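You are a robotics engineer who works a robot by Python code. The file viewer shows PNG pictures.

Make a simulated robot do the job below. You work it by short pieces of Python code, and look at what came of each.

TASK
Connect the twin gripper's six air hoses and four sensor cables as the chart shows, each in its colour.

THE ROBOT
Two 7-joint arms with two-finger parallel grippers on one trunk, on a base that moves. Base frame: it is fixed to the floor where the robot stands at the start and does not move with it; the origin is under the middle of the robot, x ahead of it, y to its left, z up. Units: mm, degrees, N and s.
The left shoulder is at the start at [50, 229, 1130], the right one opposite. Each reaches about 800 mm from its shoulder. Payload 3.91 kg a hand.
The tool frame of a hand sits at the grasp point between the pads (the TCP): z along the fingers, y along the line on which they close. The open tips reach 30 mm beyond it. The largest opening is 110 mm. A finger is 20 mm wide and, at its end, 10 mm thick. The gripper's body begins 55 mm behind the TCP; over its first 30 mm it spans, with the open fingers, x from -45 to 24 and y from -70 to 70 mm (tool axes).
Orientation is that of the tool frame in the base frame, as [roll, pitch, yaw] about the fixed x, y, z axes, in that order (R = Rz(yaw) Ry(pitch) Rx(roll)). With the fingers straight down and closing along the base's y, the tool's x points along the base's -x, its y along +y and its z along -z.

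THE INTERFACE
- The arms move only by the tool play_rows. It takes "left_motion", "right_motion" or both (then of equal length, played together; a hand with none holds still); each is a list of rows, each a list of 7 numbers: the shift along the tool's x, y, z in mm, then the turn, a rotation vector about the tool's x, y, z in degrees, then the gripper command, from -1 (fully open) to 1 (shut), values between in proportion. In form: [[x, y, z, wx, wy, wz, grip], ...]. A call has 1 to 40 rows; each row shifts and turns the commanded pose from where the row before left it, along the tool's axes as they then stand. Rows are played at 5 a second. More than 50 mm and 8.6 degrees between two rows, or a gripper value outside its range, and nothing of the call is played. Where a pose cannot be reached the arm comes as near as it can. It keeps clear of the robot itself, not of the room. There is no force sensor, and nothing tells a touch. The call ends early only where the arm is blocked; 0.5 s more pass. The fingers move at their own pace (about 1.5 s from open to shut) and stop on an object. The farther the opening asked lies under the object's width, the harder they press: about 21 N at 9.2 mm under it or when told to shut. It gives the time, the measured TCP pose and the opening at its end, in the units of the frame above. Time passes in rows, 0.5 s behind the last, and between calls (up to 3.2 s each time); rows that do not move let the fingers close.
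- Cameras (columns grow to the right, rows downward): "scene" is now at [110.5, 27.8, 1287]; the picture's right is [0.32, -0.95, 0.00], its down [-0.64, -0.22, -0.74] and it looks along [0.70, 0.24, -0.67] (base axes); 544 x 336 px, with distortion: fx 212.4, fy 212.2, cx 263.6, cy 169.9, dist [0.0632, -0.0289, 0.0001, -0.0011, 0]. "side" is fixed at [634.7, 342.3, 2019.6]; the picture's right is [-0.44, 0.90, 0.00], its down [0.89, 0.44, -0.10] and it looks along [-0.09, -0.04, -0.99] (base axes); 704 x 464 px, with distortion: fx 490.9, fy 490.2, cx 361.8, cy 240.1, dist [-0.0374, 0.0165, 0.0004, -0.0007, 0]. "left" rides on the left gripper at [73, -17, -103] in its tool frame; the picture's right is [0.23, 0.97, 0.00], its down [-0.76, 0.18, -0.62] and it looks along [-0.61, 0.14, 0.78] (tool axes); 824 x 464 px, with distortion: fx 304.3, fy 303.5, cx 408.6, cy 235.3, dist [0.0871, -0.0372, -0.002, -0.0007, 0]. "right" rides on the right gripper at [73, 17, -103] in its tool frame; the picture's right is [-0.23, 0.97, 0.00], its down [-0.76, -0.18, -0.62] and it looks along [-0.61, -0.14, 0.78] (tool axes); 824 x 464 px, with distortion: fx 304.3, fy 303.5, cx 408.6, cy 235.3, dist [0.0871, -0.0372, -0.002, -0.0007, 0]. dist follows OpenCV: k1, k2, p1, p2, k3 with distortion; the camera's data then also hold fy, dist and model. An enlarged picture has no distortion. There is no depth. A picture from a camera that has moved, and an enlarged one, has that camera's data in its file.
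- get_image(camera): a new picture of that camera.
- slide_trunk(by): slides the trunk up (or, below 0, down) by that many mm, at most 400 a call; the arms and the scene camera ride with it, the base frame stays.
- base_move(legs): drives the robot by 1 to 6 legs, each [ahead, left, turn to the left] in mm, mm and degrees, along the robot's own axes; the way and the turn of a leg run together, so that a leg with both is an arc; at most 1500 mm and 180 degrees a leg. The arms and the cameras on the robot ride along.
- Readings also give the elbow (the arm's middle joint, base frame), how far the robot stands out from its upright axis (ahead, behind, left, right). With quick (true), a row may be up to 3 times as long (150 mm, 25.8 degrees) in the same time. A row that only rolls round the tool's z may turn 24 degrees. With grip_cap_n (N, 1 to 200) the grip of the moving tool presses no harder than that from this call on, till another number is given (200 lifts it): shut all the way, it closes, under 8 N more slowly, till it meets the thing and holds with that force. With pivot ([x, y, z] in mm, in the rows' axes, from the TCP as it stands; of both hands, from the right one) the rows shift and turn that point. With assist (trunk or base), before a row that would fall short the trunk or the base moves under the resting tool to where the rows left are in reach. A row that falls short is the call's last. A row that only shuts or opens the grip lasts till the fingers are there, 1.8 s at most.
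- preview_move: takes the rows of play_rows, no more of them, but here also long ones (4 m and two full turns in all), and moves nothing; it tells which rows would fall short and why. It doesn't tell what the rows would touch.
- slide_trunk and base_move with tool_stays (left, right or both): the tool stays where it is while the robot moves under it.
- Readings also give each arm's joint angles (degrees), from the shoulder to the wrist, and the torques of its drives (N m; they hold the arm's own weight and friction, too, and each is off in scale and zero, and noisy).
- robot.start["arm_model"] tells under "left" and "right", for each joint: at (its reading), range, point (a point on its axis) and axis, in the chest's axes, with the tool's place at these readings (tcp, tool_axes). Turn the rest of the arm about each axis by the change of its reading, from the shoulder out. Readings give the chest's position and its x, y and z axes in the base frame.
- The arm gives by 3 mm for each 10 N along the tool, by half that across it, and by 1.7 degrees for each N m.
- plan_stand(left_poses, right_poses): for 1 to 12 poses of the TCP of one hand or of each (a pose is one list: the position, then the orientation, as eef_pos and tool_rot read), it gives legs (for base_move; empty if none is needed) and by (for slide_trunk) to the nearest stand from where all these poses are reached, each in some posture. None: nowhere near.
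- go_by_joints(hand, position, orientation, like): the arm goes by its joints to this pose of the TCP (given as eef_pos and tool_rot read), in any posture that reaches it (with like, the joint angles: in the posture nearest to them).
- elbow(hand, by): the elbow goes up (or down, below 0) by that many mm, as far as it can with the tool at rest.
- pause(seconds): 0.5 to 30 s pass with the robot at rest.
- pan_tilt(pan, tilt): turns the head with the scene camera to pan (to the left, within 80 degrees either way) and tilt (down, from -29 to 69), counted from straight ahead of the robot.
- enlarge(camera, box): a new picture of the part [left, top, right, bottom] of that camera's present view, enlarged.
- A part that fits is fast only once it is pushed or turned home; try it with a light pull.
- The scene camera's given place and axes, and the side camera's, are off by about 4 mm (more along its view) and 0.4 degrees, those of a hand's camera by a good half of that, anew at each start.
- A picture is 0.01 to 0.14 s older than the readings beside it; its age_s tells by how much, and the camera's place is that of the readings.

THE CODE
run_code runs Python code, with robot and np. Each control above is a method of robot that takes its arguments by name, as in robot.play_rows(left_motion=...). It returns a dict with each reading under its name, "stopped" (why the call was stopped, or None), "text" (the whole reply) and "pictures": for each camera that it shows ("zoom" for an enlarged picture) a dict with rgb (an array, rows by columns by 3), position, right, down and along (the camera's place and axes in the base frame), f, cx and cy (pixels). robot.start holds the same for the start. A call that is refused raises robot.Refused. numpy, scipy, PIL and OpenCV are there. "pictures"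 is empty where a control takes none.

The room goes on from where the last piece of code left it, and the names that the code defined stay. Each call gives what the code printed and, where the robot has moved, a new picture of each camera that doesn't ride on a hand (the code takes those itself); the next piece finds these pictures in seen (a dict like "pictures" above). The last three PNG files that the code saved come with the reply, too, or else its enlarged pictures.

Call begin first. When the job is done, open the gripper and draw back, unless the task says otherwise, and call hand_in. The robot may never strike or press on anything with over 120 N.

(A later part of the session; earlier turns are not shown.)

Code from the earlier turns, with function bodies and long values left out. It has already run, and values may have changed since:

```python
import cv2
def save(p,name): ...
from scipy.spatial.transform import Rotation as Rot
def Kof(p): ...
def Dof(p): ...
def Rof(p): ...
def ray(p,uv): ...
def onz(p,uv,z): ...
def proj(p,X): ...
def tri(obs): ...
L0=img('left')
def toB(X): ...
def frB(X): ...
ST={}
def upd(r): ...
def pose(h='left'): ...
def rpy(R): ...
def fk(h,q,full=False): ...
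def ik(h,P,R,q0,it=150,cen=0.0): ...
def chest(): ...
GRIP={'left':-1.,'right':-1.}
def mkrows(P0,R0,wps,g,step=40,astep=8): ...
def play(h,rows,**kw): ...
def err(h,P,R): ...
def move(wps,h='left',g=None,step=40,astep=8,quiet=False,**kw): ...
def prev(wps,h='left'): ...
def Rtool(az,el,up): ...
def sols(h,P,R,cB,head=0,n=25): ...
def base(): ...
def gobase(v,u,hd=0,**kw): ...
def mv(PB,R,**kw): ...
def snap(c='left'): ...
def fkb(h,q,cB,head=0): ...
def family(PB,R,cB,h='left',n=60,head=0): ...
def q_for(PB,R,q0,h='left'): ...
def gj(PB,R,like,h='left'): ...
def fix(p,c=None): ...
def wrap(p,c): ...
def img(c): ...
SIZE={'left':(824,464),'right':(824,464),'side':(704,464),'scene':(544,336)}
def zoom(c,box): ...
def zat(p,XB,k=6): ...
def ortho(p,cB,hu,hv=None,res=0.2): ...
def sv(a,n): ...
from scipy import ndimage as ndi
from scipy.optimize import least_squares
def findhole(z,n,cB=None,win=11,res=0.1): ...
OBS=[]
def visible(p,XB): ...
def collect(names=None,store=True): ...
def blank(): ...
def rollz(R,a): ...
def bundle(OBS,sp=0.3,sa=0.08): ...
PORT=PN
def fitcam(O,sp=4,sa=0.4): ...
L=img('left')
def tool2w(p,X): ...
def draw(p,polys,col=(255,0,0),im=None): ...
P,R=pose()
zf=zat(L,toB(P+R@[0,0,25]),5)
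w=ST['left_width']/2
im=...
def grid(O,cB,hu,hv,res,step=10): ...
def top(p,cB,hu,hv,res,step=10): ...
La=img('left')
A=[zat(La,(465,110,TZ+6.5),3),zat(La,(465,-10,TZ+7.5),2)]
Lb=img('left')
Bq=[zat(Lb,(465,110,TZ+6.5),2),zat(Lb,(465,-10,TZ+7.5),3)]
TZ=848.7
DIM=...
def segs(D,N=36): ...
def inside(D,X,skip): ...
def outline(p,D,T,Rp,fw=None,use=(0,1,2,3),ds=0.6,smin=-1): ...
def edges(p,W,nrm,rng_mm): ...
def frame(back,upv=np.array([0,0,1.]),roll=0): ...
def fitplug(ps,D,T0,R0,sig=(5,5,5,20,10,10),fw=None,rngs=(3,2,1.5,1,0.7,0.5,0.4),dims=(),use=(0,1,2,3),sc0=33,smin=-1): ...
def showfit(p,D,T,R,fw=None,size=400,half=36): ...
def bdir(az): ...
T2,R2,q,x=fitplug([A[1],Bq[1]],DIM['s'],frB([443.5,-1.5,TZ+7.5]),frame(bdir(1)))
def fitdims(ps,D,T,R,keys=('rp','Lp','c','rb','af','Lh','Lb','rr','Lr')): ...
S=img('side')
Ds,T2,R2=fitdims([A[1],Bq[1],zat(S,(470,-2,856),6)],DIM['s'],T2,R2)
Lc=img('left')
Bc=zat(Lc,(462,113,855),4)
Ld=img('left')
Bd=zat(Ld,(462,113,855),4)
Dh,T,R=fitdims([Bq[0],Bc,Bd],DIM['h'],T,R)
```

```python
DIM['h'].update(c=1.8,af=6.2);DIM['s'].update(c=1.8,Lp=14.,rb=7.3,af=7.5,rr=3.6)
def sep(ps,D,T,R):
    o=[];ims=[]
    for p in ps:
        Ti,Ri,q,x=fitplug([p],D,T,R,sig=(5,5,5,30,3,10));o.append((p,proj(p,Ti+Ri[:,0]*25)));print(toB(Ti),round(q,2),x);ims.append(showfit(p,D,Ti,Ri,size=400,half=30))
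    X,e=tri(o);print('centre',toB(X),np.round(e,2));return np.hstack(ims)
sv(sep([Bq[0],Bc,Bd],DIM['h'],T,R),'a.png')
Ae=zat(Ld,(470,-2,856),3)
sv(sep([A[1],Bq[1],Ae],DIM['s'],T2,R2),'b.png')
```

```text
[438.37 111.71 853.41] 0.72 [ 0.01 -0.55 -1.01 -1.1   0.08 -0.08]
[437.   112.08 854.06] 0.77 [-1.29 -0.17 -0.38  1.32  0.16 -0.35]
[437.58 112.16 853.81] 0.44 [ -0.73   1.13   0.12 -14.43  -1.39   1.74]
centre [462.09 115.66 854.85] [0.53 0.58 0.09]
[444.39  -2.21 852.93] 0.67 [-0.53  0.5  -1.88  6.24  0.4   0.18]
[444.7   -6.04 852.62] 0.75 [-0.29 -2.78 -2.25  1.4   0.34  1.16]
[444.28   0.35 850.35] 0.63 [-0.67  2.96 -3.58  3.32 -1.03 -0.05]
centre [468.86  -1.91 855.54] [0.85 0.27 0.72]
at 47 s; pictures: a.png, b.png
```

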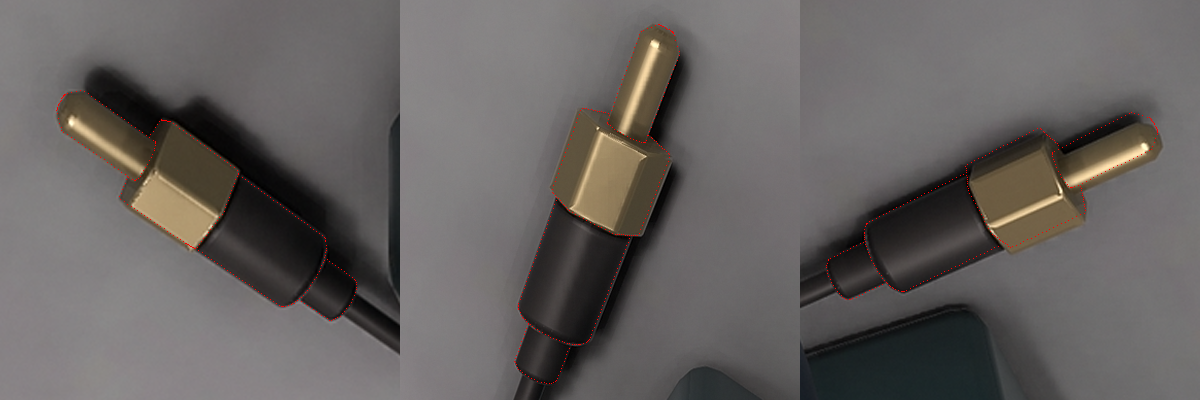

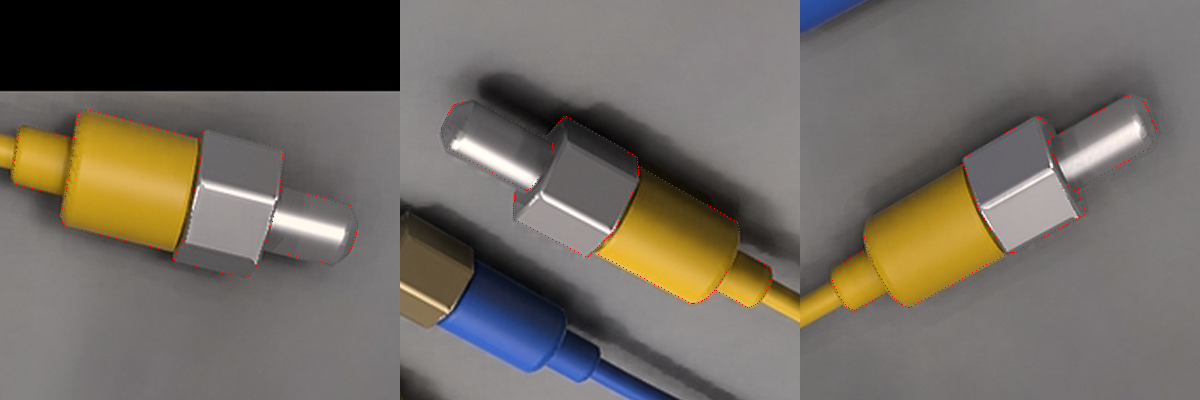

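```python
TZ=848.5
DIM['s'].update(Lp=13.2,rb=7.1,af=7.4,Lb=17.7,c=1.6);DIM['h'].update(Lb=17.7)
AX={'h':6.2,'s':7.1}
mv((330,100,1050),Rtool(0,70,False))
def tmap(v0=400,v1=1050,u0=-360,u1=660,res=0.8,z=None,name='a.png',step=50):
    S=img('side');z=TZ+5 if z is None else z
    cB=((v0+v1)/2,(u0+u1)/2,z);hu,hv=(u1-u0)/2,(v1-v0)/2;O=ortho(S,cB,hu,hv,res)
    nu=int(np.ceil((u1-u0)/(330*res)));nv=int(np.ceil((v1-v0)/(330*res)))
    for i in range(nu):
        for j in range(nv):
            ua,ub=u0+(u1-u0)*i/nu,u0+(u1-u0)*(i+1)/nu;va,vb=v0+(v1-v0)*j/nv,v0+(v1-v0)*(j+1)/nv
            uv=proj(S,frB([[a,b,z] for a in(va,vb) for b in(ua,ub)]));lo=np.maximum(uv.min(0)-2,0);hi=np.minimum(uv.max(0)+3,SIZE['side'])
            if (hi-lo).min()<10: continue
            Z=zoom('side',[lo[0],lo[1],hi[0],hi[1]]);Oi=ortho(Z,cB,hu,hv,res)
            m=cv2.erode((Oi.sum(2)>0).astype('u1'),np.ones((7,7),'u1'))>0;O[m]=Oi[m]
    sv(grid(O,cB,hu,hv,res,step),name)
tmap()
```

```text
left at B [ 337.43   93.38 1047.6 ] err [-8.76  4.73  2.4 ] [-0.04 -0.63 -1.27] w 14.2 q [109.  34. -81. 144. -83.  96. -69.] elb [ 361.  381. 1223.]
at 49 s; pictures: scene, side, a.png
```

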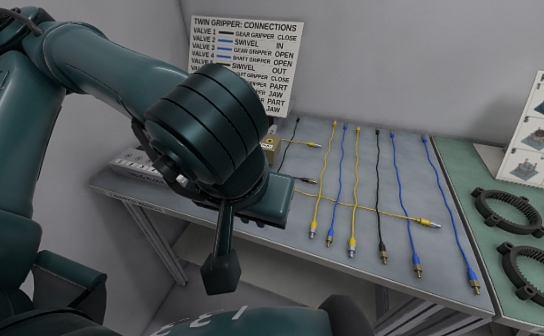

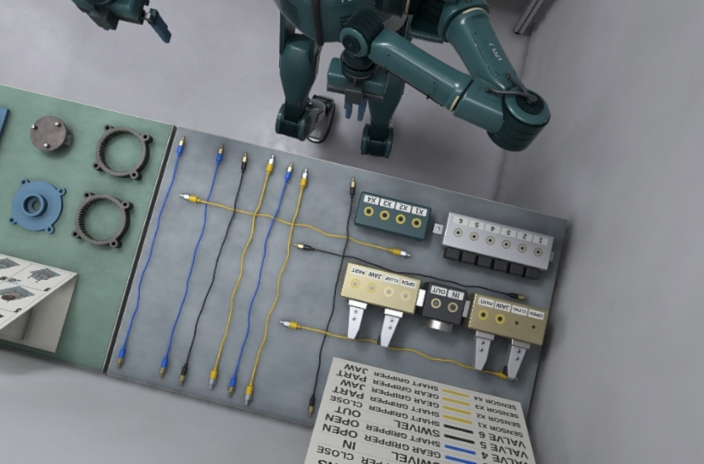

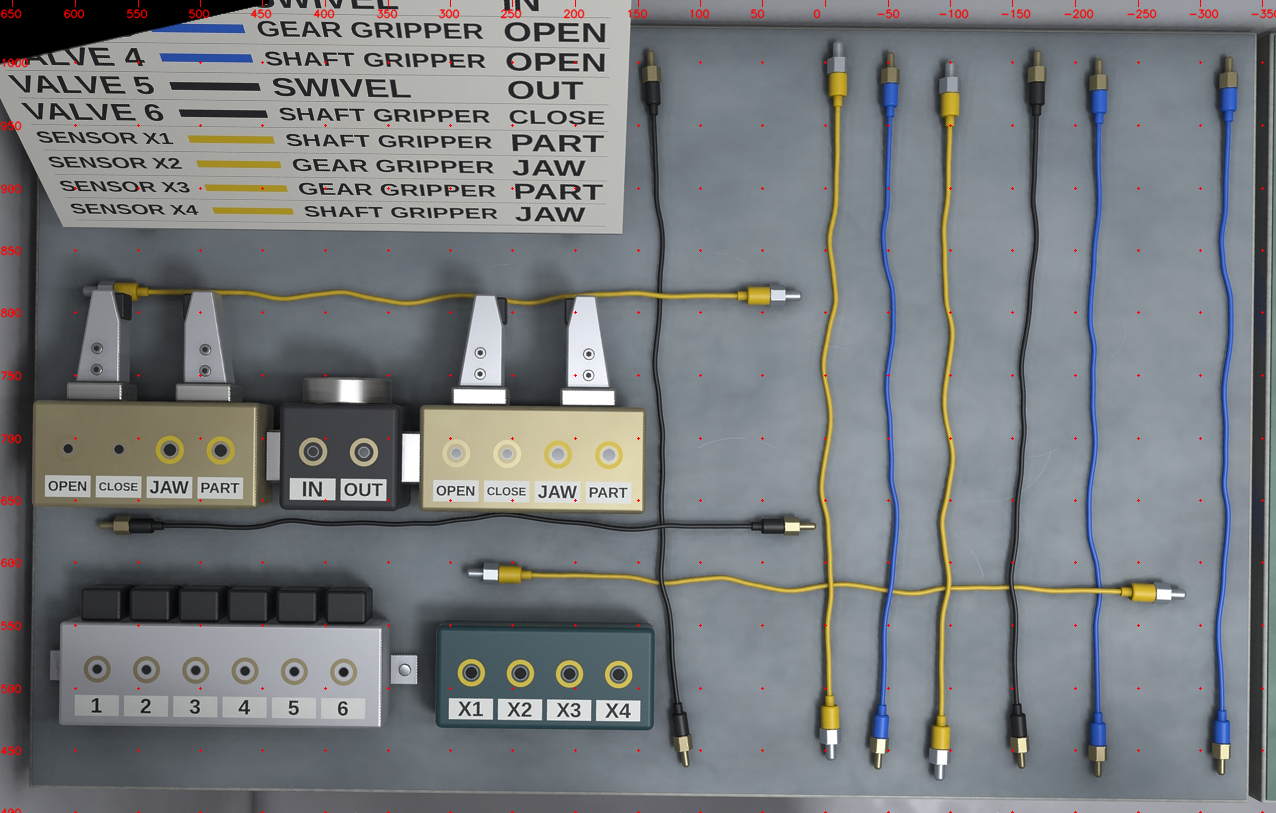

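```python
def locate(kind,tipB,az,z=None,cam='side',k=6,show=None,sig=(5,5,.2,30,1,12),rngs=(4,3,2,1.5,1,.7,.5)):
    """az: direction in which the tip points"""
    D=DIM[kind];z=(TZ if z is None else z)+AX[kind];S=img(cam)
    T=frB([tipB[0],tipB[1],z]);R=frame(bdir(az+180));p=zat(S,toB(T+R[:,0]*25),k);best=None
    fw=ST['left_width'] if cam=='left' else None
    for ro,da,dsd in [(0,0,0),(30,0,0),(0,2,0),(0,-2,0),(30,0,1.5),(30,0,-1.5)]:
        Rr=R@Rot.from_euler('x',ro,degrees=True).as_matrix()
        Ti,Ri,q,x=fitplug2([p],D,T+R[:,0]*da+R[:,1]*dsd,R,ro,sig,fw,rngs)
        if best is None or q>best[2]:best=(Ti,Ri,q)
        if q>0.72: break
    T,R,q=best;d=toB(-R[:,0]);az=np.degrees(np.arctan2(d[1],d[0]))
    print('plug tip',toB(T),'az %.1f pitch %.1f q %.2f'%(az,np.degrees(np.arcsin(d[2])),q))
    return dict(kind=kind,T=T,R=R,az=az,q=q,im=showfit(p,D,T,R,fw,size=360))
def fitplug2(ps,D,T0,R0,roll,sig,fw,rngs=(3,2,1.5,1,.7,.5,.4),sc0=35,use=(0,1,2,3),smin=-1):
    x=np.zeros(6);x[3]=roll;x0=x.copy();sig=np.array(sig,float);c0=T0+R0[:,0]*sc0
    def ps_(x):
        R=R0@Rot.from_rotvec(np.radians([0,x[4],x[5]])).as_matrix()@Rot.from_rotvec(np.radians([x[3],0,0])).as_matrix();return c0+R0@x[:3]-R[:,0]*sc0,R
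    def rr(x,M):
        T,R=ps_(x);return np.concatenate([((proj(p,Q@R.T+T)-e)*Nn).sum(1)/sc for p,Q,Nn,e,sc in M if len(Q)>2]+[np.zeros(0)])
    for rg in rngs:
        T,R=ps_(x);M=[];tot=0
        for p in ps:
            Q,Nn=outline(p,D,T,R,fw,use,smin=smin);tot+=len(Q)
            if len(Q)<3: continue
            e,ok,sc=edges(p,Q@R.T+T,Nn,rg);M.append((p,Q[ok],Nn[ok],e[ok],sc))
        k=max(0.15,rg*0.3)
        def res(x):
            r=rr(x,M);return np.r_[np.sign(r)*np.sqrt(np.log1p((r/k)**2))*k/0.6,(x-x0)/sig]
        x=least_squares(res,x,max_nfev=10).x
    T,R=ps_(x);return T,R,(np.abs(rr(x,M))<0.25).sum()/max(tot,1),x
def pickpose(pl,a,hc=0.8,dz=0,sc=None):
    R=Rtool(pl['az'],a,True);D=DIM[pl['kind']];h=AX[pl['kind']]-hc;t=np.tan(np.radians(a))
    sc=D['Lp']+D['Lh']+D['Lb']/2 if sc is None else sc
    s0=sc+(h*t-h/t)/2
    corner=pl['T']+pl['R'][:,0]*s0+np.array([0,0,-h+dz])
    return corner-R@np.array([-10,-0.6,30]),R
def gw(w): return float(np.clip(1-w/55.,-1,1))
mv((420,120,1050),Rtool(0,80,False))
pl=locate('h',(437,-158),184);sv(pl['im'],'a.png')
gobase(100,-90,-30)
P,R=pickpose(pl,45,dz=40);print(toB(P));prev([(P+[0,0,60],R),(P-[0,0,40],R)])
```

```text
left at B [ 423.58  123.98 1050.7 ] err [-2.57 -4.7  -0.7 ] [ 0.31 -0.03 -0.15] w 14.2 q [104.  43. -83. 126. -82.  96. -97.] elb [ 345.  416. 1194.]
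plug tip [ 435.85 -156.9   854.4 ] az -175.4 pitch -0.5 q 0.73
base [104.75 -90.22 -29.8 ] hand [ 480.66 -157.5  1049.8 ]
[ 484.63 -152.37  917.58]
every row is in reach
at 53 s; pictures: scene, side, a.png
```

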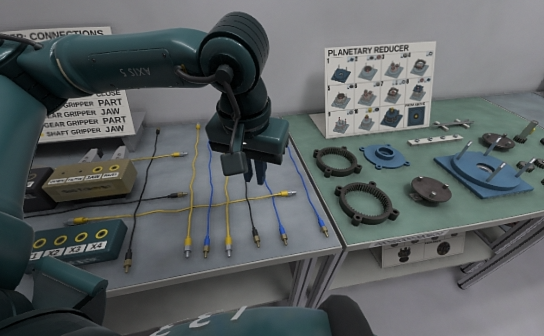

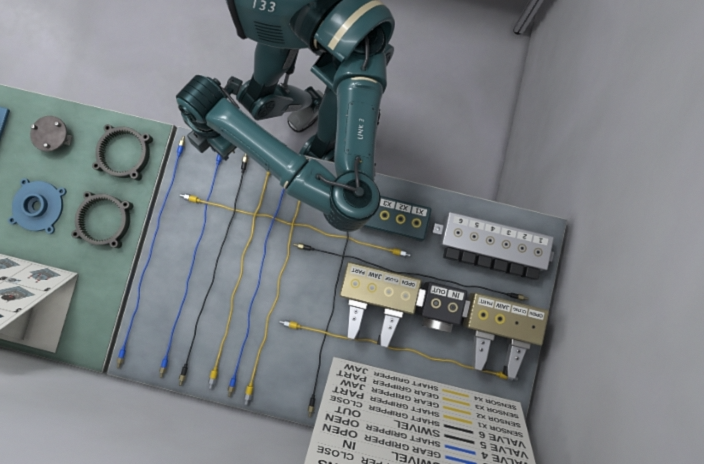

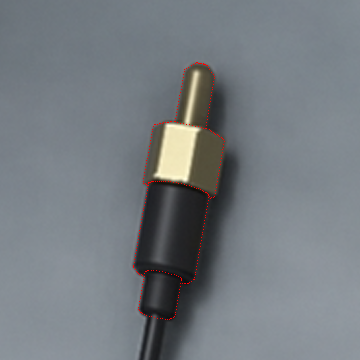

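```python
move([(P+[0,0,60],R),(P-[0,0,20],R)],g=gw(32))
def relocate(pl,z=None,k=3.5):
    t=toB(pl['T']);return locate(pl['kind'],t,pl['az'],z=z,cam='left',k=k,sig=(4,4,.15,30,.5,6),rngs=(3,2,1.5,1,.7,.5,.4))
pl=relocate(pl);sv(pl['im'],'a.png');save(img('left'),'b.png')
```

```text
left at B [ 484.27 -150.03  895.2 ] err [ 0.89 -2.19  2.38] [-0.24 -0.18  0.19] w 31.9 q [ 75.  45. -88.  96. -57.  88. -98.] elb [ 555.  152. 1077.]
plug tip [ 435.36 -155.32  854.77] az -175.7 pitch 0.1 q 0.81
at 56 s; pictures: scene, side, a.png, b.png
```

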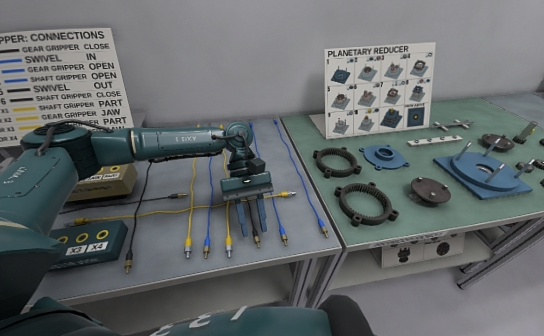

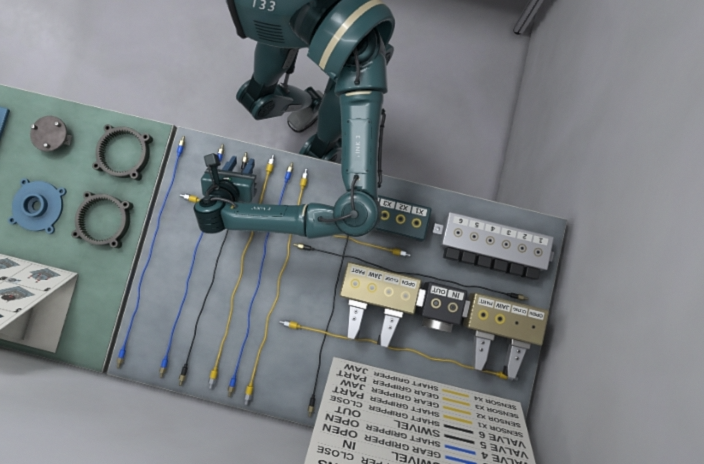

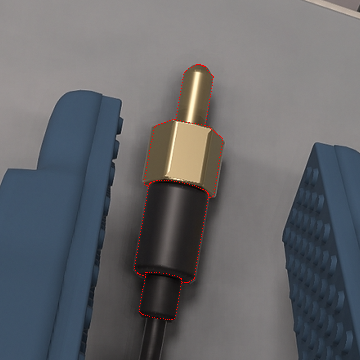

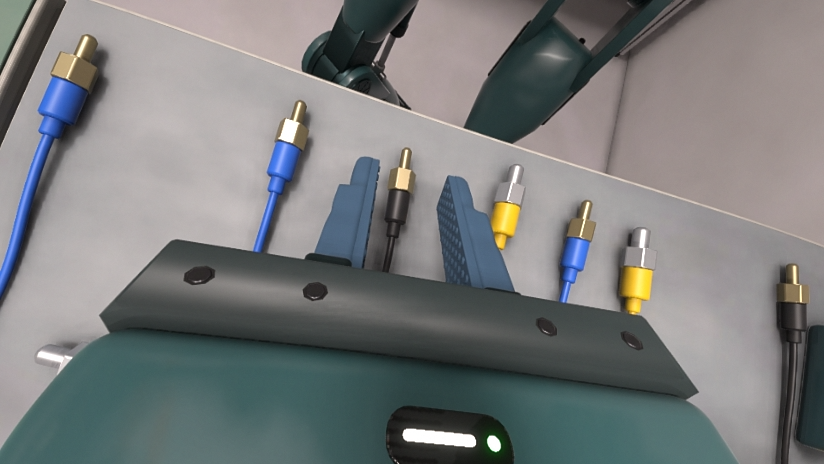

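```python
def hold(n,g=None,h='left',**kw):
    if g is not None: GRIP[h]=g
    return play(h,[[0,0,0,0,0,0,GRIP[h]]]*n,**kw)
def settle(P,R,tol=0.5,n=3,quiet=True):
    for i in range(n):
        e=err('left',P,R)
        if np.linalg.norm(e[0])<tol and np.linalg.norm(e[1])<0.5: break
        move((P,R),quiet=True)
    e=err('left',P,R)
    if not quiet: print('settled',toB(e[0]),e[1])
def grasp(pl,a,**kw):
    P,R=pickpose(pl,a,**kw)
    move((P+[0,0,4],R),step=10,quiet=True);move((P,R),step=3,quiet=True);settle(P,R,quiet=False)
    hold(1,g=1.);hold(2);print('width',ST['left_width'])
    p2=relocate(pl,z=toB(pl['T'])[2]-AX[pl['kind']]);Pt,Rt=pose()
    H=dict(kind=pl['kind'],T=Rt.T@(p2['T']-Pt),R=Rt.T@p2['R'],a=a,im=p2['im']);print('in hand tip',H['T'],'axis',-H['R'][:,0]);return H
def inhand(H,sig=(1.5,1,.3,30,6,2),k=3.5,smin=-1,upd_=True,extra=()):
    Pt,Rt=pose();L=img('left');D=DIM[H['kind']];T=Rt@H['T']+Pt;Rf=Rt@H['R'];R0=frame(Rf[:,0],np.cross(Rf[:,0],Rt[:,1])*np.sign(np.cross(Rf[:,0],Rt[:,1])@Rt[:,0]))
    ro=np.degrees(np.arctan2(Rf[:,1]@R0[:,2],Rf[:,1]@R0[:,1]))
    p=zat(L,toB(T+Rf[:,0]*22),k);fw=ST['left_width']
    Ti,Ri,q,x=fitplug2([p],D,T,R0,ro,sig,fw,rngs=(2,1.5,1,.7,.5,.4),smin=smin);x[3]-=ro
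    H2=dict(H,T=Rt.T@(Ti-Pt),R=Rt.T@Ri,im=showfit(p,D,Ti,Ri,fw,size=360),p=p,q=q)
    print('in hand: change',x,'q %.2f'%q,'tip',H2['T'],'w',fw);return H2
H=grasp(pl,45);im0=H['im']
P,R=pose();move((P+[0,0,50],R),step=12)
H=inhand(H);sv(np.hstack([im0,H['im']]),'a.png')
```

```text
settled [-1.02 -0.06  0.1 ] [-0.06  0.19 -0.17]
width 13.7
plug tip [ 435.87 -151.75  854.78] az -178.2 pitch 0.0 q 0.87
in hand tip [16.39  0.75 49.44] axis [0.7  0.04 0.71]
left at B [ 479.78 -151.64  925.  ] err [2.  3.2 2.9] [-0.2  -0.06  0.21] w 13.7 q [ 79.  46. -88.  98. -54.  89. -96.] elb [ 557.  151. 1087.]
in hand: change [ 0.51  1.55  0.04 10.17 -0.5   0.19] q 0.89 tip [15.8   2.16 49.22] w 13.7
at 61 s; pictures: scene, side, a.png
```

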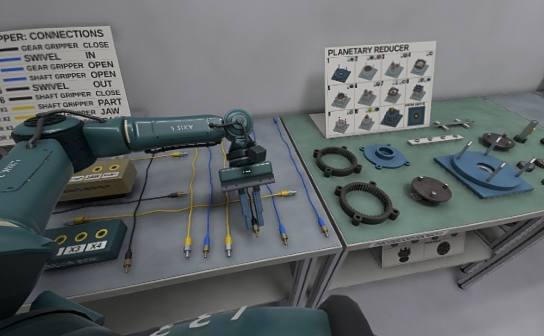

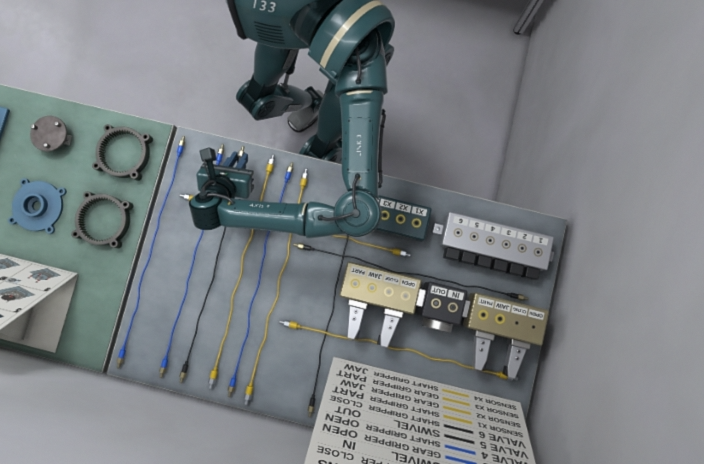

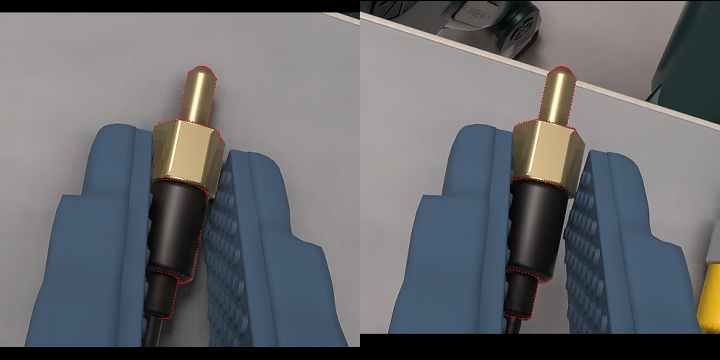

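```python
r=robot.get_image(camera='left');print(r.keys())
Ms=[];ts=[]
for i in range(4):
    upd(robot.pause(seconds=0.5));p=robot.get_image(camera='left')['pictures']['left'];Pt,Rt=pose();print(toB(Pt),ST['left_tool_rot'],ST['chest position'])
    Ms.append(Rt.T@Rof(p));ts.append(Rt.T@(p['position']-Pt));print('  ',ts[-1],Rot.from_matrix(Ms[-1]).as_rotvec(degrees=True))
print(np.array(robot.start['pictures'].keys()))
Pt,Rt=np.array(robot.start['left_eef_pos']),Rot.from_euler('xyz',robot.start['left_tool_rot'],degrees=True).as_matrix()
print(Rt.T@(L0['position']-Pt),Rot.from_matrix(Rt.T@Rof(L0)).as_rotvec(degrees=True))
blank()
```

```text
dict_keys(['stopped', 'text', 'taken', 'pictures'])
[ 480.08 -151.71  924.8 ] [179.8, -45.3, -162.5] [117.8, -66.7, 1131.3]
   [  71.74  -15.75 -103.14] [-32.51 -25.72  73.77]
[ 479.98 -151.69  924.7 ] [179.8, -45.4, -162.4] [117.8, -66.7, 1131.3]
   [  71.89  -15.91 -103.04] [-32.62 -25.77  73.83]
[ 479.98 -151.69  924.7 ] [179.9, -45.3, -162.5] [117.8, -66.7, 1131.3]
   [  71.69  -16.05 -103.16] [-32.59 -25.65  73.8 ]
[ 479.98 -151.69  924.7 ] [179.9, -45.3, -162.5] [117.8, -66.7, 1131.3]
   [  71.69  -16.05 -103.16] [-32.59 -25.66  73.8 ]
dict_keys(['scene', 'right', 'left', 'side'])
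[  72.5  -16.7 -103.9] [-32.42 -25.77  73.8 ]
at 63 s; pictures: scene, side, z.png
```

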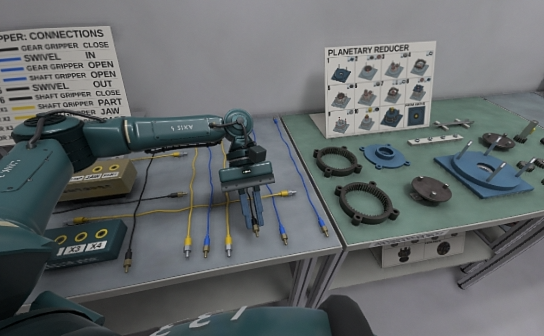

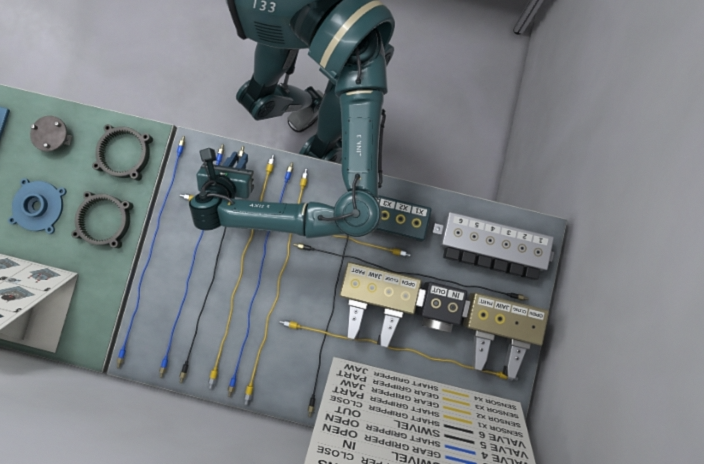

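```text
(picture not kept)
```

```python
seenk=set();ts=[];rs=[]
for z in [o[0] for o in OBS]+[La,Lb,Lc,Ld,L]:
    k=tuple(np.round(z['raw']['position'],1))
    if k in seenk: continue
    seenk.add(k);Pt,Rt=z['tool'];ts.append(Rt.T@(z['raw']['position']-Pt));rs.append(Rt.T@Rof(z['raw']))
ts=np.array(ts);print(ts);MT=ts.mean(0);MR=Rot.from_matrix(rs).mean().as_matrix();print(MT,ts.std(0),Rot.from_matrix([MR.T@r for r in rs]).as_rotvec(degrees=True).std(0))
MT=np.array([72.8,-16.8,-103.3])*0.5+MT*0.5
def campose(p):
    Rt=Rof(p['raw'])@MR.T;return p['raw']['position']-Rt@MT,Rt
def wrap(p,c):
    p=dict(p);p['cam']=c;p['raw']={k:np.array(p[k],float) for k in('position','right','down','along')}
    p['tool']=campose(p) if c=='left' else pose();return fix(p)
def cpose(): return img('left')['tool']
def inhand(H,sig=(1.5,1,.3,30,6,2),k=3.5,smin=-1,quiet=False):
    L=img('left');Pt,Rt=L['tool'];D=DIM[H['kind']];T=Rt@H['T']+Pt;Rf=Rt@H['R'];up=np.cross(Rf[:,0],Rt[:,1]);R0=frame(Rf[:,0],up*np.sign(up@Rt[:,0]))
    ro=np.degrees(np.arctan2(Rf[:,1]@R0[:,2],Rf[:,1]@R0[:,1]))
    p=zat(L,toB(T+Rf[:,0]*22),k);fw=ST['left_width'];Pt,Rt=p['tool']
    Ti,Ri,q,x=fitplug2([p],D,T,R0,ro,sig,fw,rngs=(2,1.5,1,.7,.5,.4),smin=smin);x[3]-=ro
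    H2=dict(H,T=Rt.T@(Ti-Pt),R=Rt.T@Ri,im=showfit(p,D,Ti,Ri,fw,size=360),p=p,q=q,x=x)
    if not quiet: print('in hand: change',x,'q %.2f'%q,'tip',H2['T'],'axis',-H2['R'][:,0],'w',fw)
    return H2
H['T']=np.array([16.2,1.2,49.4]);H=inhand(H,sig=(1.5,1.5,.3,30,.5,2))
C=img('scene');Pt,Rt=cpose();save(zat(C,toB(Pt+Rt@H['T']),6),'a.png')
```

```text
[[  71.84  -17.12 -101.38]
 [  72.25  -17.1  -103.42]
 [  72.13  -17.75 -101.36]
 [  72.68  -17.32 -102.53]
 [  71.82  -17.02 -101.96]
 [  73.94  -17.06 -103.24]
 [  72.7   -17.91 -102.67]
 [  73.78  -15.35 -102.54]
 [  73.36  -18.05 -103.87]
 [  72.02  -17.56 -103.79]
 [  72.02  -16.15 -102.44]
 [  72.08  -17.92 -102.49]
 [  73.37  -16.18 -103.11]
 [  73.22  -16.94 -103.73]
 [  72.99  -15.34 -103.98]
 [  72.89  -17.3  -102.5 ]]
[  72.69  -17.   -102.81] [0.68 0.82 0.8 ] [0.09 0.06 0.07]
in hand: change [-0.39 -0.16  0.06  1.04  0.06  0.19] q 0.90 tip [16.55  0.94 49.63] axis [0.7  0.04 0.72] w 13.7
at 63 s; pictures: a.png
```

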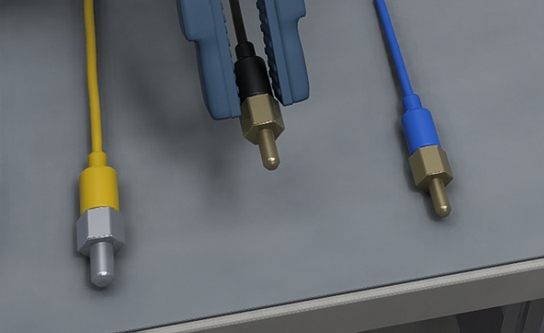

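```python
def move(wps,h='left',g=None,step=40,astep=8,quiet=False,cam=False,**kw):
    if isinstance(wps,tuple): wps=[wps]
    if g is not None: GRIP[h]=g
    P0,R0=cpose() if cam else pose(h)
    r=play(h,mkrows(P0,R0,wps,GRIP[h],step,astep),**kw)
    e=err(h,np.array(wps[-1][0],float),wps[-1][1])
    if not quiet or np.linalg.norm(e[0])>8: print(h,'at B',toB(pose(h)[0]).round(1),'err %.1f %.1f'%(np.linalg.norm(e[0]),np.linalg.norm(e[1])),'w',ST[h+'_width'],'q',np.round(ST[h+'_joint angles']),'elb',toB(ST[h+'_elbow']).round())
    return r
def settle(P,R,tol=0.5,n=3,quiet=True):
    for i in range(n+1):
        p,Rr=cpose();e=P-p;ea=np.degrees(Rot.from_matrix(R@Rr.T).as_rotvec())
        if (np.linalg.norm(e)<tol and np.linalg.norm(ea)<0.5) or i==n: break
        play('left',mkrows(p,Rr,[(P,R)],GRIP['left'],10))
    if not quiet: print('settled',toB(e),ea,i)
def inspose(H,tipB,az=0):
    """tool pose with the plug's pin straight down at tipB, fingers leaning toward az"""
    d=-H['R'][:,0];a=np.degrees(np.arctan2(d[0],d[2]));R=Rtool(az,90-a,False)
    w=R@d;ax=np.cross(w,[0,0,-1.]);R=Rot.from_rotvec(ax).as_matrix()@R
    return frB(tipB)-R@H['T'],R
P,R=pose();move((P+[0,0,80],R),step=20)
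wps=[(frB((470,-120,1020)),Rtool(180,90,True)),inspose(H,(480,-50,970),0)];prev(wps);move(wps,step=25)
H=inhand(H);sv(H['im'],'a.png')
C=img('scene');save(zat(C,(600,-100,900),2),'b.png')
```

```text
left at B [ 481.6 -149.9 1003.9] err 2.5 0.2 w 13.7 q [ 86.  46. -84. 100. -47.  95. -89.] elb [ 561.  151. 1118.]
left hand would fall short: row 2 (row 2: joint 4 at its end (1 is at the shoulder); short by 39.0 mm and 24.0 degrees; the last pose is in reach with the trunk moved by -200.0 mm; with assist the robot looks for a place from which the rows are in reach)
left at B [ 464.   -87.4 1021. ] err 39.0 23.6 w 13.7 q [108.  50. -90. 143. -89. 100. -58.] elb [ 546.  173. 1200.]
in hand: change [ 0.1  -0.19  0.04  1.12  1.47  0.03] q 0.95 tip [17.03  0.87 48.82] axis [0.72 0.04 0.7 ] w 13.7
at 67 s; pictures: scene, side, a.png, b.png
```

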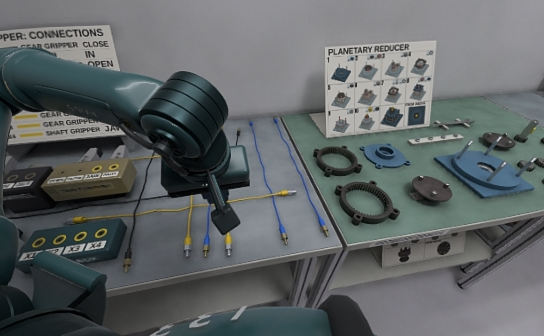

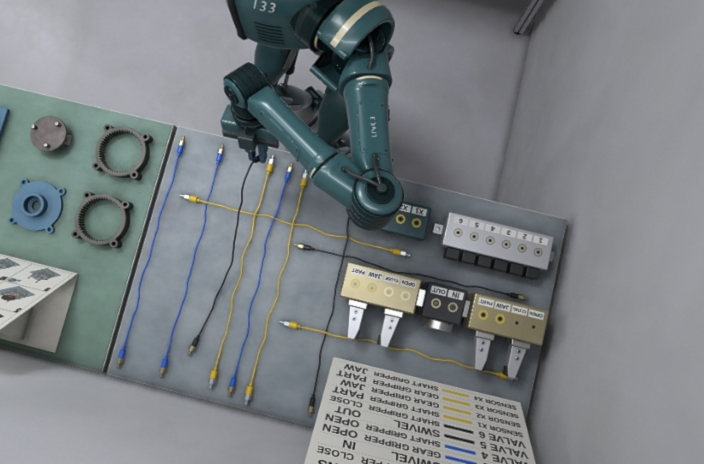

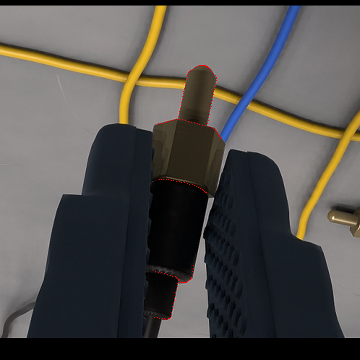

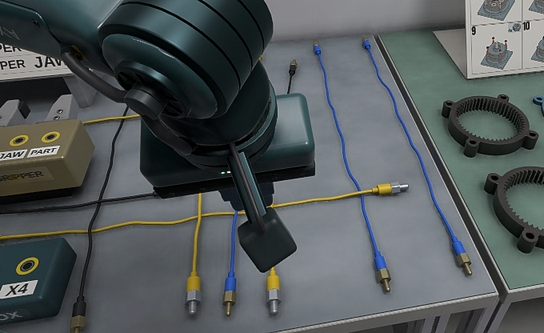

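```python
def okprev(wps,h='left'):
    if isinstance(wps,tuple): wps=[wps]
    P0,R0=pose(h);rows=mkrows(P0,R0,wps,GRIP[h],step=150,astep=30)
    t=robot.preview_move(**{h+'_motion':rows[:40]})['text']
    if 'every row is in reach' in t: return True
    print('PREVIEW:',t);return False
def smove(wps,**kw):
    if not okprev(wps): raise RuntimeError('not in reach')
    return move(wps,**kw)
gobase(60,-8,0)
smove(inspose(H,(470,300,990),0),step=20)
H=inhand(H);sv(H['im'],'a.png')
C=img('scene');save(zat(C,(600,150,900),2),'b.png')
```

```text
base [ 58.83 -11.95   0.  ] hand [ 368.29  172.61 1020.3 ]
PREVIEW: left hand would fall short: row 1, 2 (row 1: joint 4 at its end (1 is at the shoulder); short by 67.0 mm and 17.0 degrees; another posture of the arm reaches the last pose; with assist the robot looks for a place from which the rows are in reach)
Traceback (most recent call last):
  File "code28", line 12, in <module>
    smove(inspose(H,(470,300,990),0),step=20)
    ~~~~~^^^^^^^^^^^^^^^^^^^^^^^^^^^^^^^^^^^^
  File "code28", line 9, in smove
    if not okprev(wps): raise RuntimeError('not in reach')
                        ^^^^^^^^^^^^^^^^^^^^^^^^^^^^^^^^^^
RuntimeError: not in reach
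at 71 s; pictures: scene, side
```

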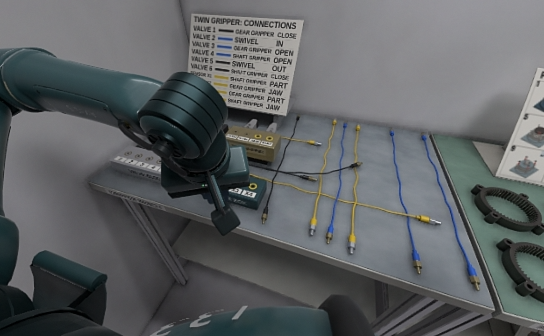

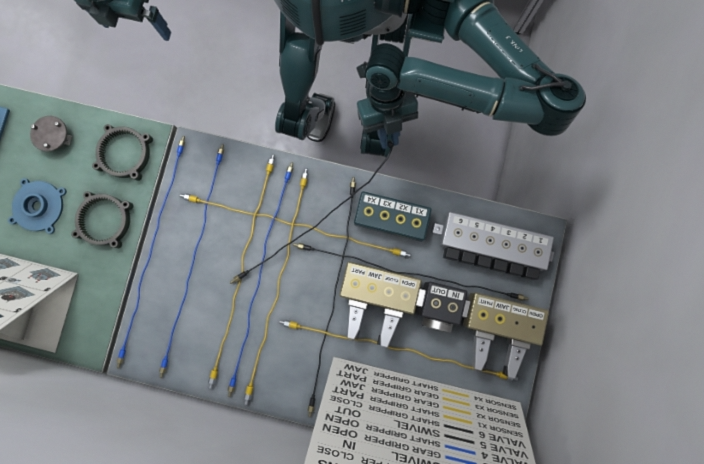

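```python
P,R=pose()
smove([(frB((410,330,1020)),R),inspose(H,(450,450,985),10)],step=15)
H=inhand(H);sv(H['im'],'a.png')
C=img('scene');save(zat(C,(580,250,900),2),'b.png')
tmap(400,850,-150,660,0.9,name='c.png')
```

```text
left at B [ 427.8  448.3 1030.7] err 1.8 0.2 w 13.7 q [ 105.  112.  -93.  132. -110.   62. -145.] elb [  14.  511. 1102.]
in hand: change [-0.27 -0.18 -0.02  7.1   0.13 -0.36] q 0.80 tip [17.21  1.   48.9 ] axis [0.72 0.04 0.7 ] w 13.7
at 78 s; pictures: scene, side, a.png, b.png, c.png
```

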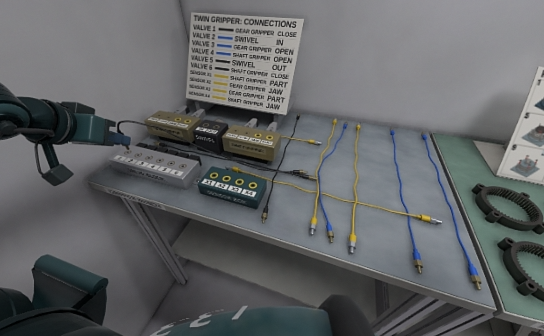

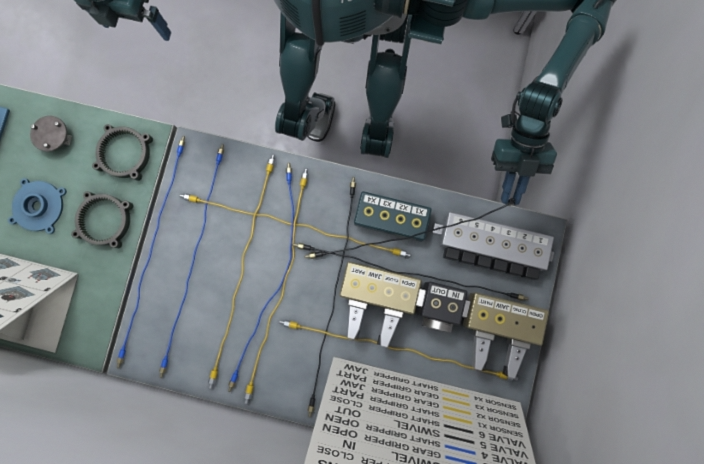

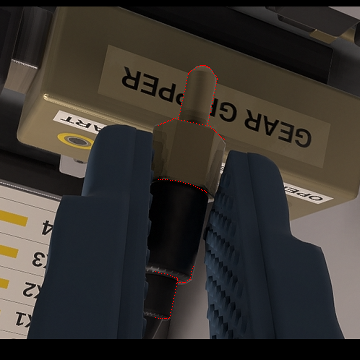

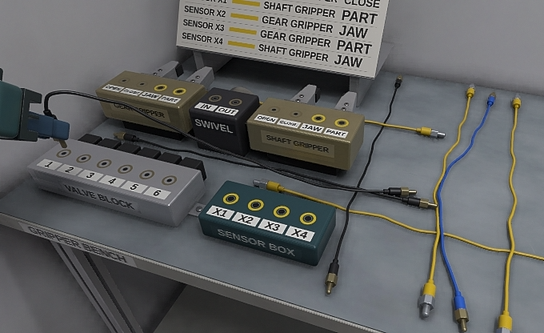

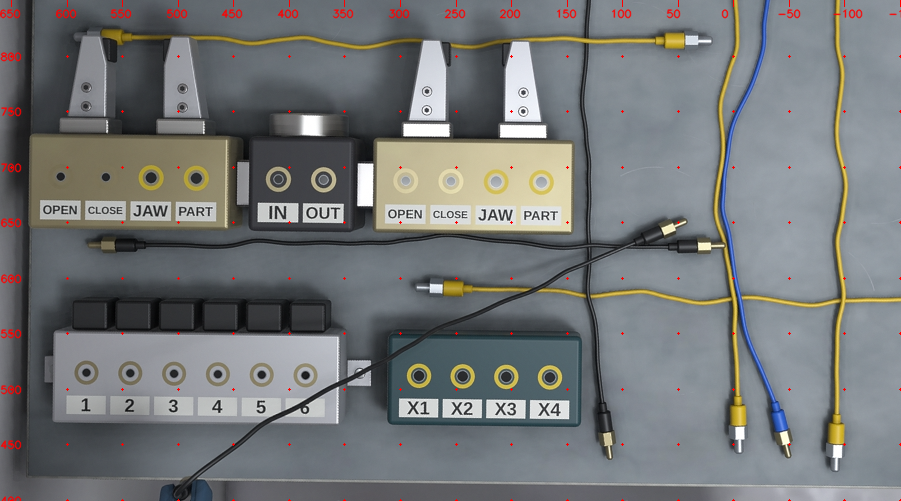

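```python
gobase(70,-130,0)
upd(robot.slide_trunk(by=140))
smove([inspose(H,(580,150,1280),0),inspose(H,(620,70,1400),0),inspose(H,(620,60,1470),0)],step=20)
upd(robot.pause(seconds=1.5))
H=inhand(H);sv(H['im'],'a.png')
```

```text
base [  65.02 -127.48    0.1 ] hand [ 438.26  331.68 1030.6 ]
left at B [ 596.1   61.4 1517.5] err 1.4 0.2 w 13.7 q [ 131.   30.  -77.   72.  -96.   97. -138.] elb [ 323.  242. 1448.]
in hand: change [ 0.2   0.08  0.03 -7.48  0.57  0.28] q 0.95 tip [17.34  0.91 48.49] axis [0.72 0.04 0.69] w 13.7
at 91 s; pictures: scene, side, a.png
```

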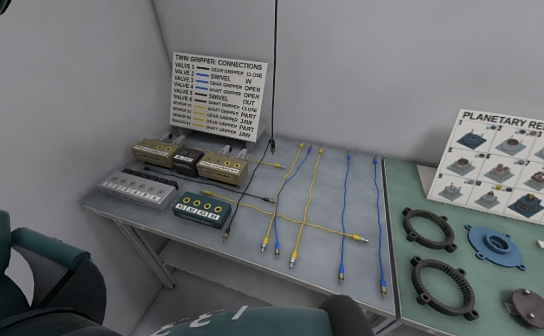

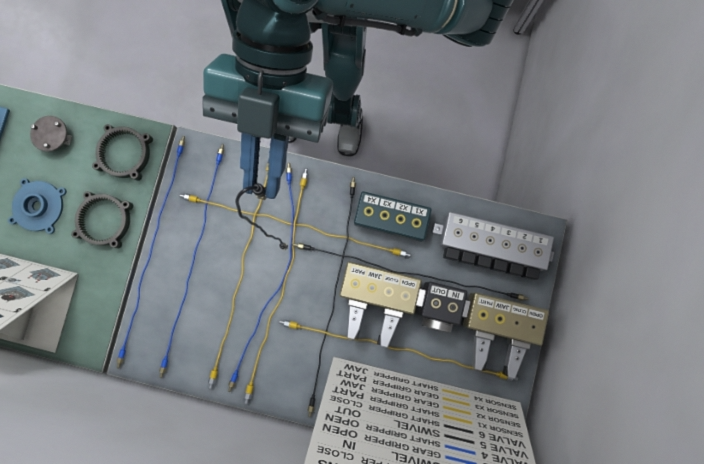

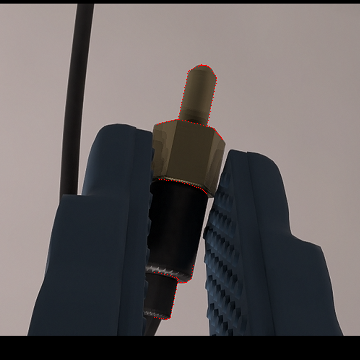

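```python
S=img('side');C=img('scene');X,e=tri([(S,(283,245.5)),(C,(272.5,153))]);print(toB(X),e)
tipw=lambda H:(lambda P,R:toB(P+R@H['T']))(*pose())
off=toB(X)-tipw(H);print(off)
tgt=np.array([650,-165,TZ+30])-off
smove([inspose(H,tgt+[0,0,70],0),inspose(H,tgt,0)],step=12)
upd(robot.pause(seconds=3))
blank()
```

```text
[ 644.81   26.32 1047.48] [7.351558092747632, 7.351558092747653]
[  25.79  -34.17 -423.49]
left at B [ 602.  -128.6 1346.7] err 2.1 0.3 w 11.4 q [ 119.   14.  -87.   88. -107.   87. -104.] elb [ 383.  156. 1416.]
at 104 s; pictures: scene, side, z.png
```

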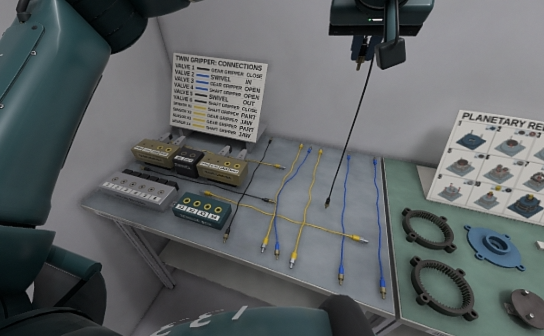

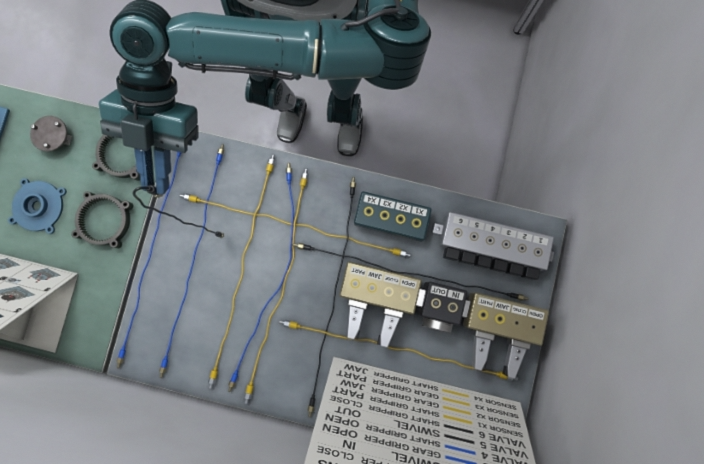

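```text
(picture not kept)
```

```python
H2=inhand(H,sig=(3,1.5,.5,30,10,3));sv(H2['im'],'a.png')
robot.pan_tilt(pan=5,tilt=15)
C=img('scene');Pt,Rt=cpose();save(zat(C,toB(Pt+Rt@H['T'])+[0,0,20],6),'b.png')
upd(robot.pan_tilt(pan=18.9,tilt=42.4))
```

```text
in hand: change [-0.93 -0.16 -0.12 -6.78 -2.06  1.69] q 0.89 tip [17.07 -0.25 50.13] axis [0.7  0.01 0.72] w 11.4
at 107 s; pictures: scene, side, a.png, b.png
```

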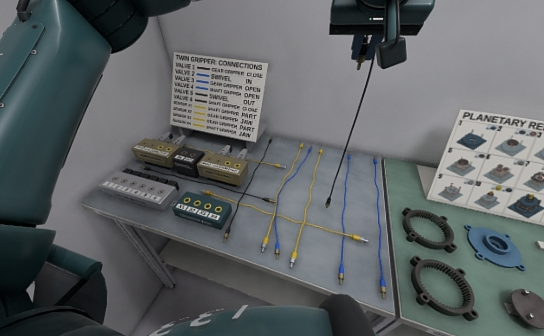

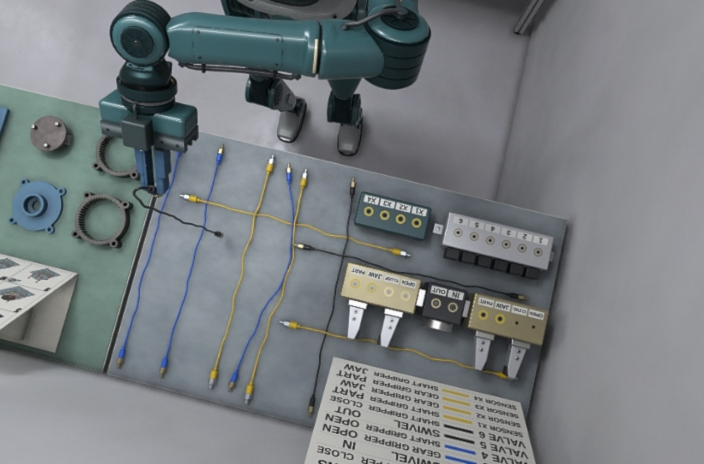

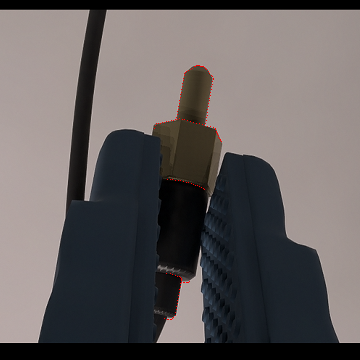

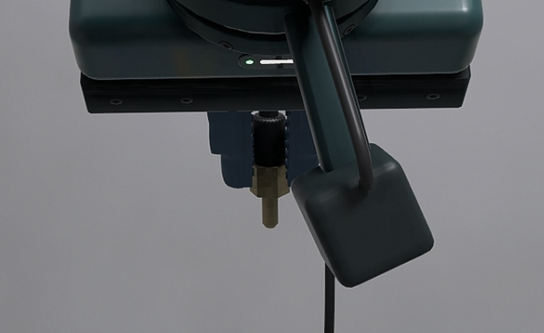

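```python
H=H2;t=tipw(H)
smove([inspose(H,t+[0,5,-45],0),inspose(H,t+[0,70,-110],0),inspose(H,(640,100,1120),0)],step=12)
upd(robot.slide_trunk(by=-140,tool_stays='left'))
smove([inspose(H,PORT['SC']+[0,0,40],0)],step=15)
H=inhand(H);sv(H['im'],'a.png')
tmap(500,850,-260,400,0.8,name='b.png')
```

```text
left at B [ 616.9  100.3 1169.2] err 1.5 0.3 w 11.4 q [ 104.   55. -100.  113. -121.   67. -114.] elb [ 306.  343. 1312.]
left at B [ 666.6  251.6 1015.3] err 1.8 0.4 w 11.4 q [  99.   66.  -97.   94. -110.   52. -144.] elb [ 259.  377. 1147.]
in hand: change [ 0.01  0.01  0.   -0.13  0.19  0.11] q 0.91 tip [17.14 -0.3  50.04] axis [0.7  0.01 0.71] w 11.4
at 119 s; pictures: scene, side, a.png, b.png
```

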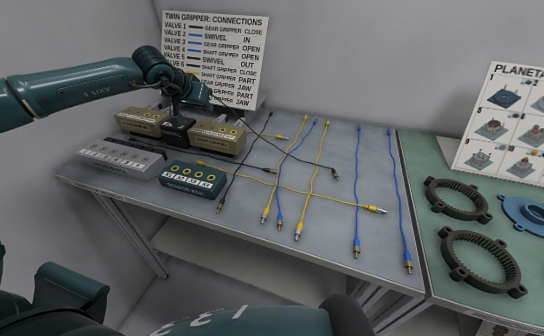

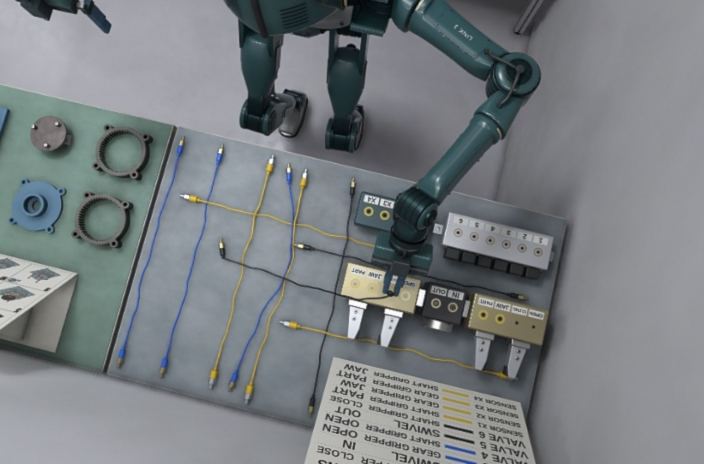

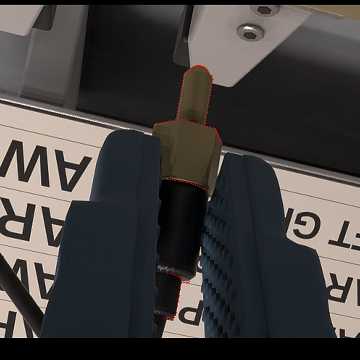

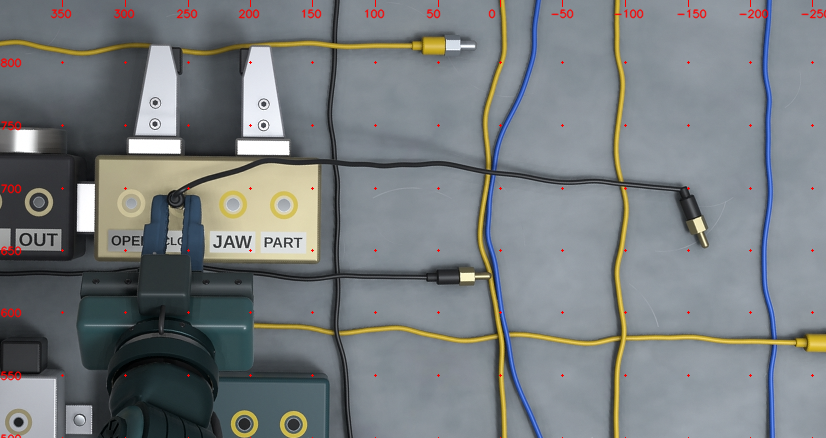

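```python
smove([inspose(H,(670,315,975),0)],step=8)
tmap(560,800,-260,100,0.6,name='b.png')
```

```text
left at B [ 645.6  314.8 1023.9] err 2.1 0.3 w 11.4 q [  99.   73.  -95.   92. -103.   52. -156.] elb [ 225.  395. 1141.]
at 122 s; pictures: scene, side, b.png
```

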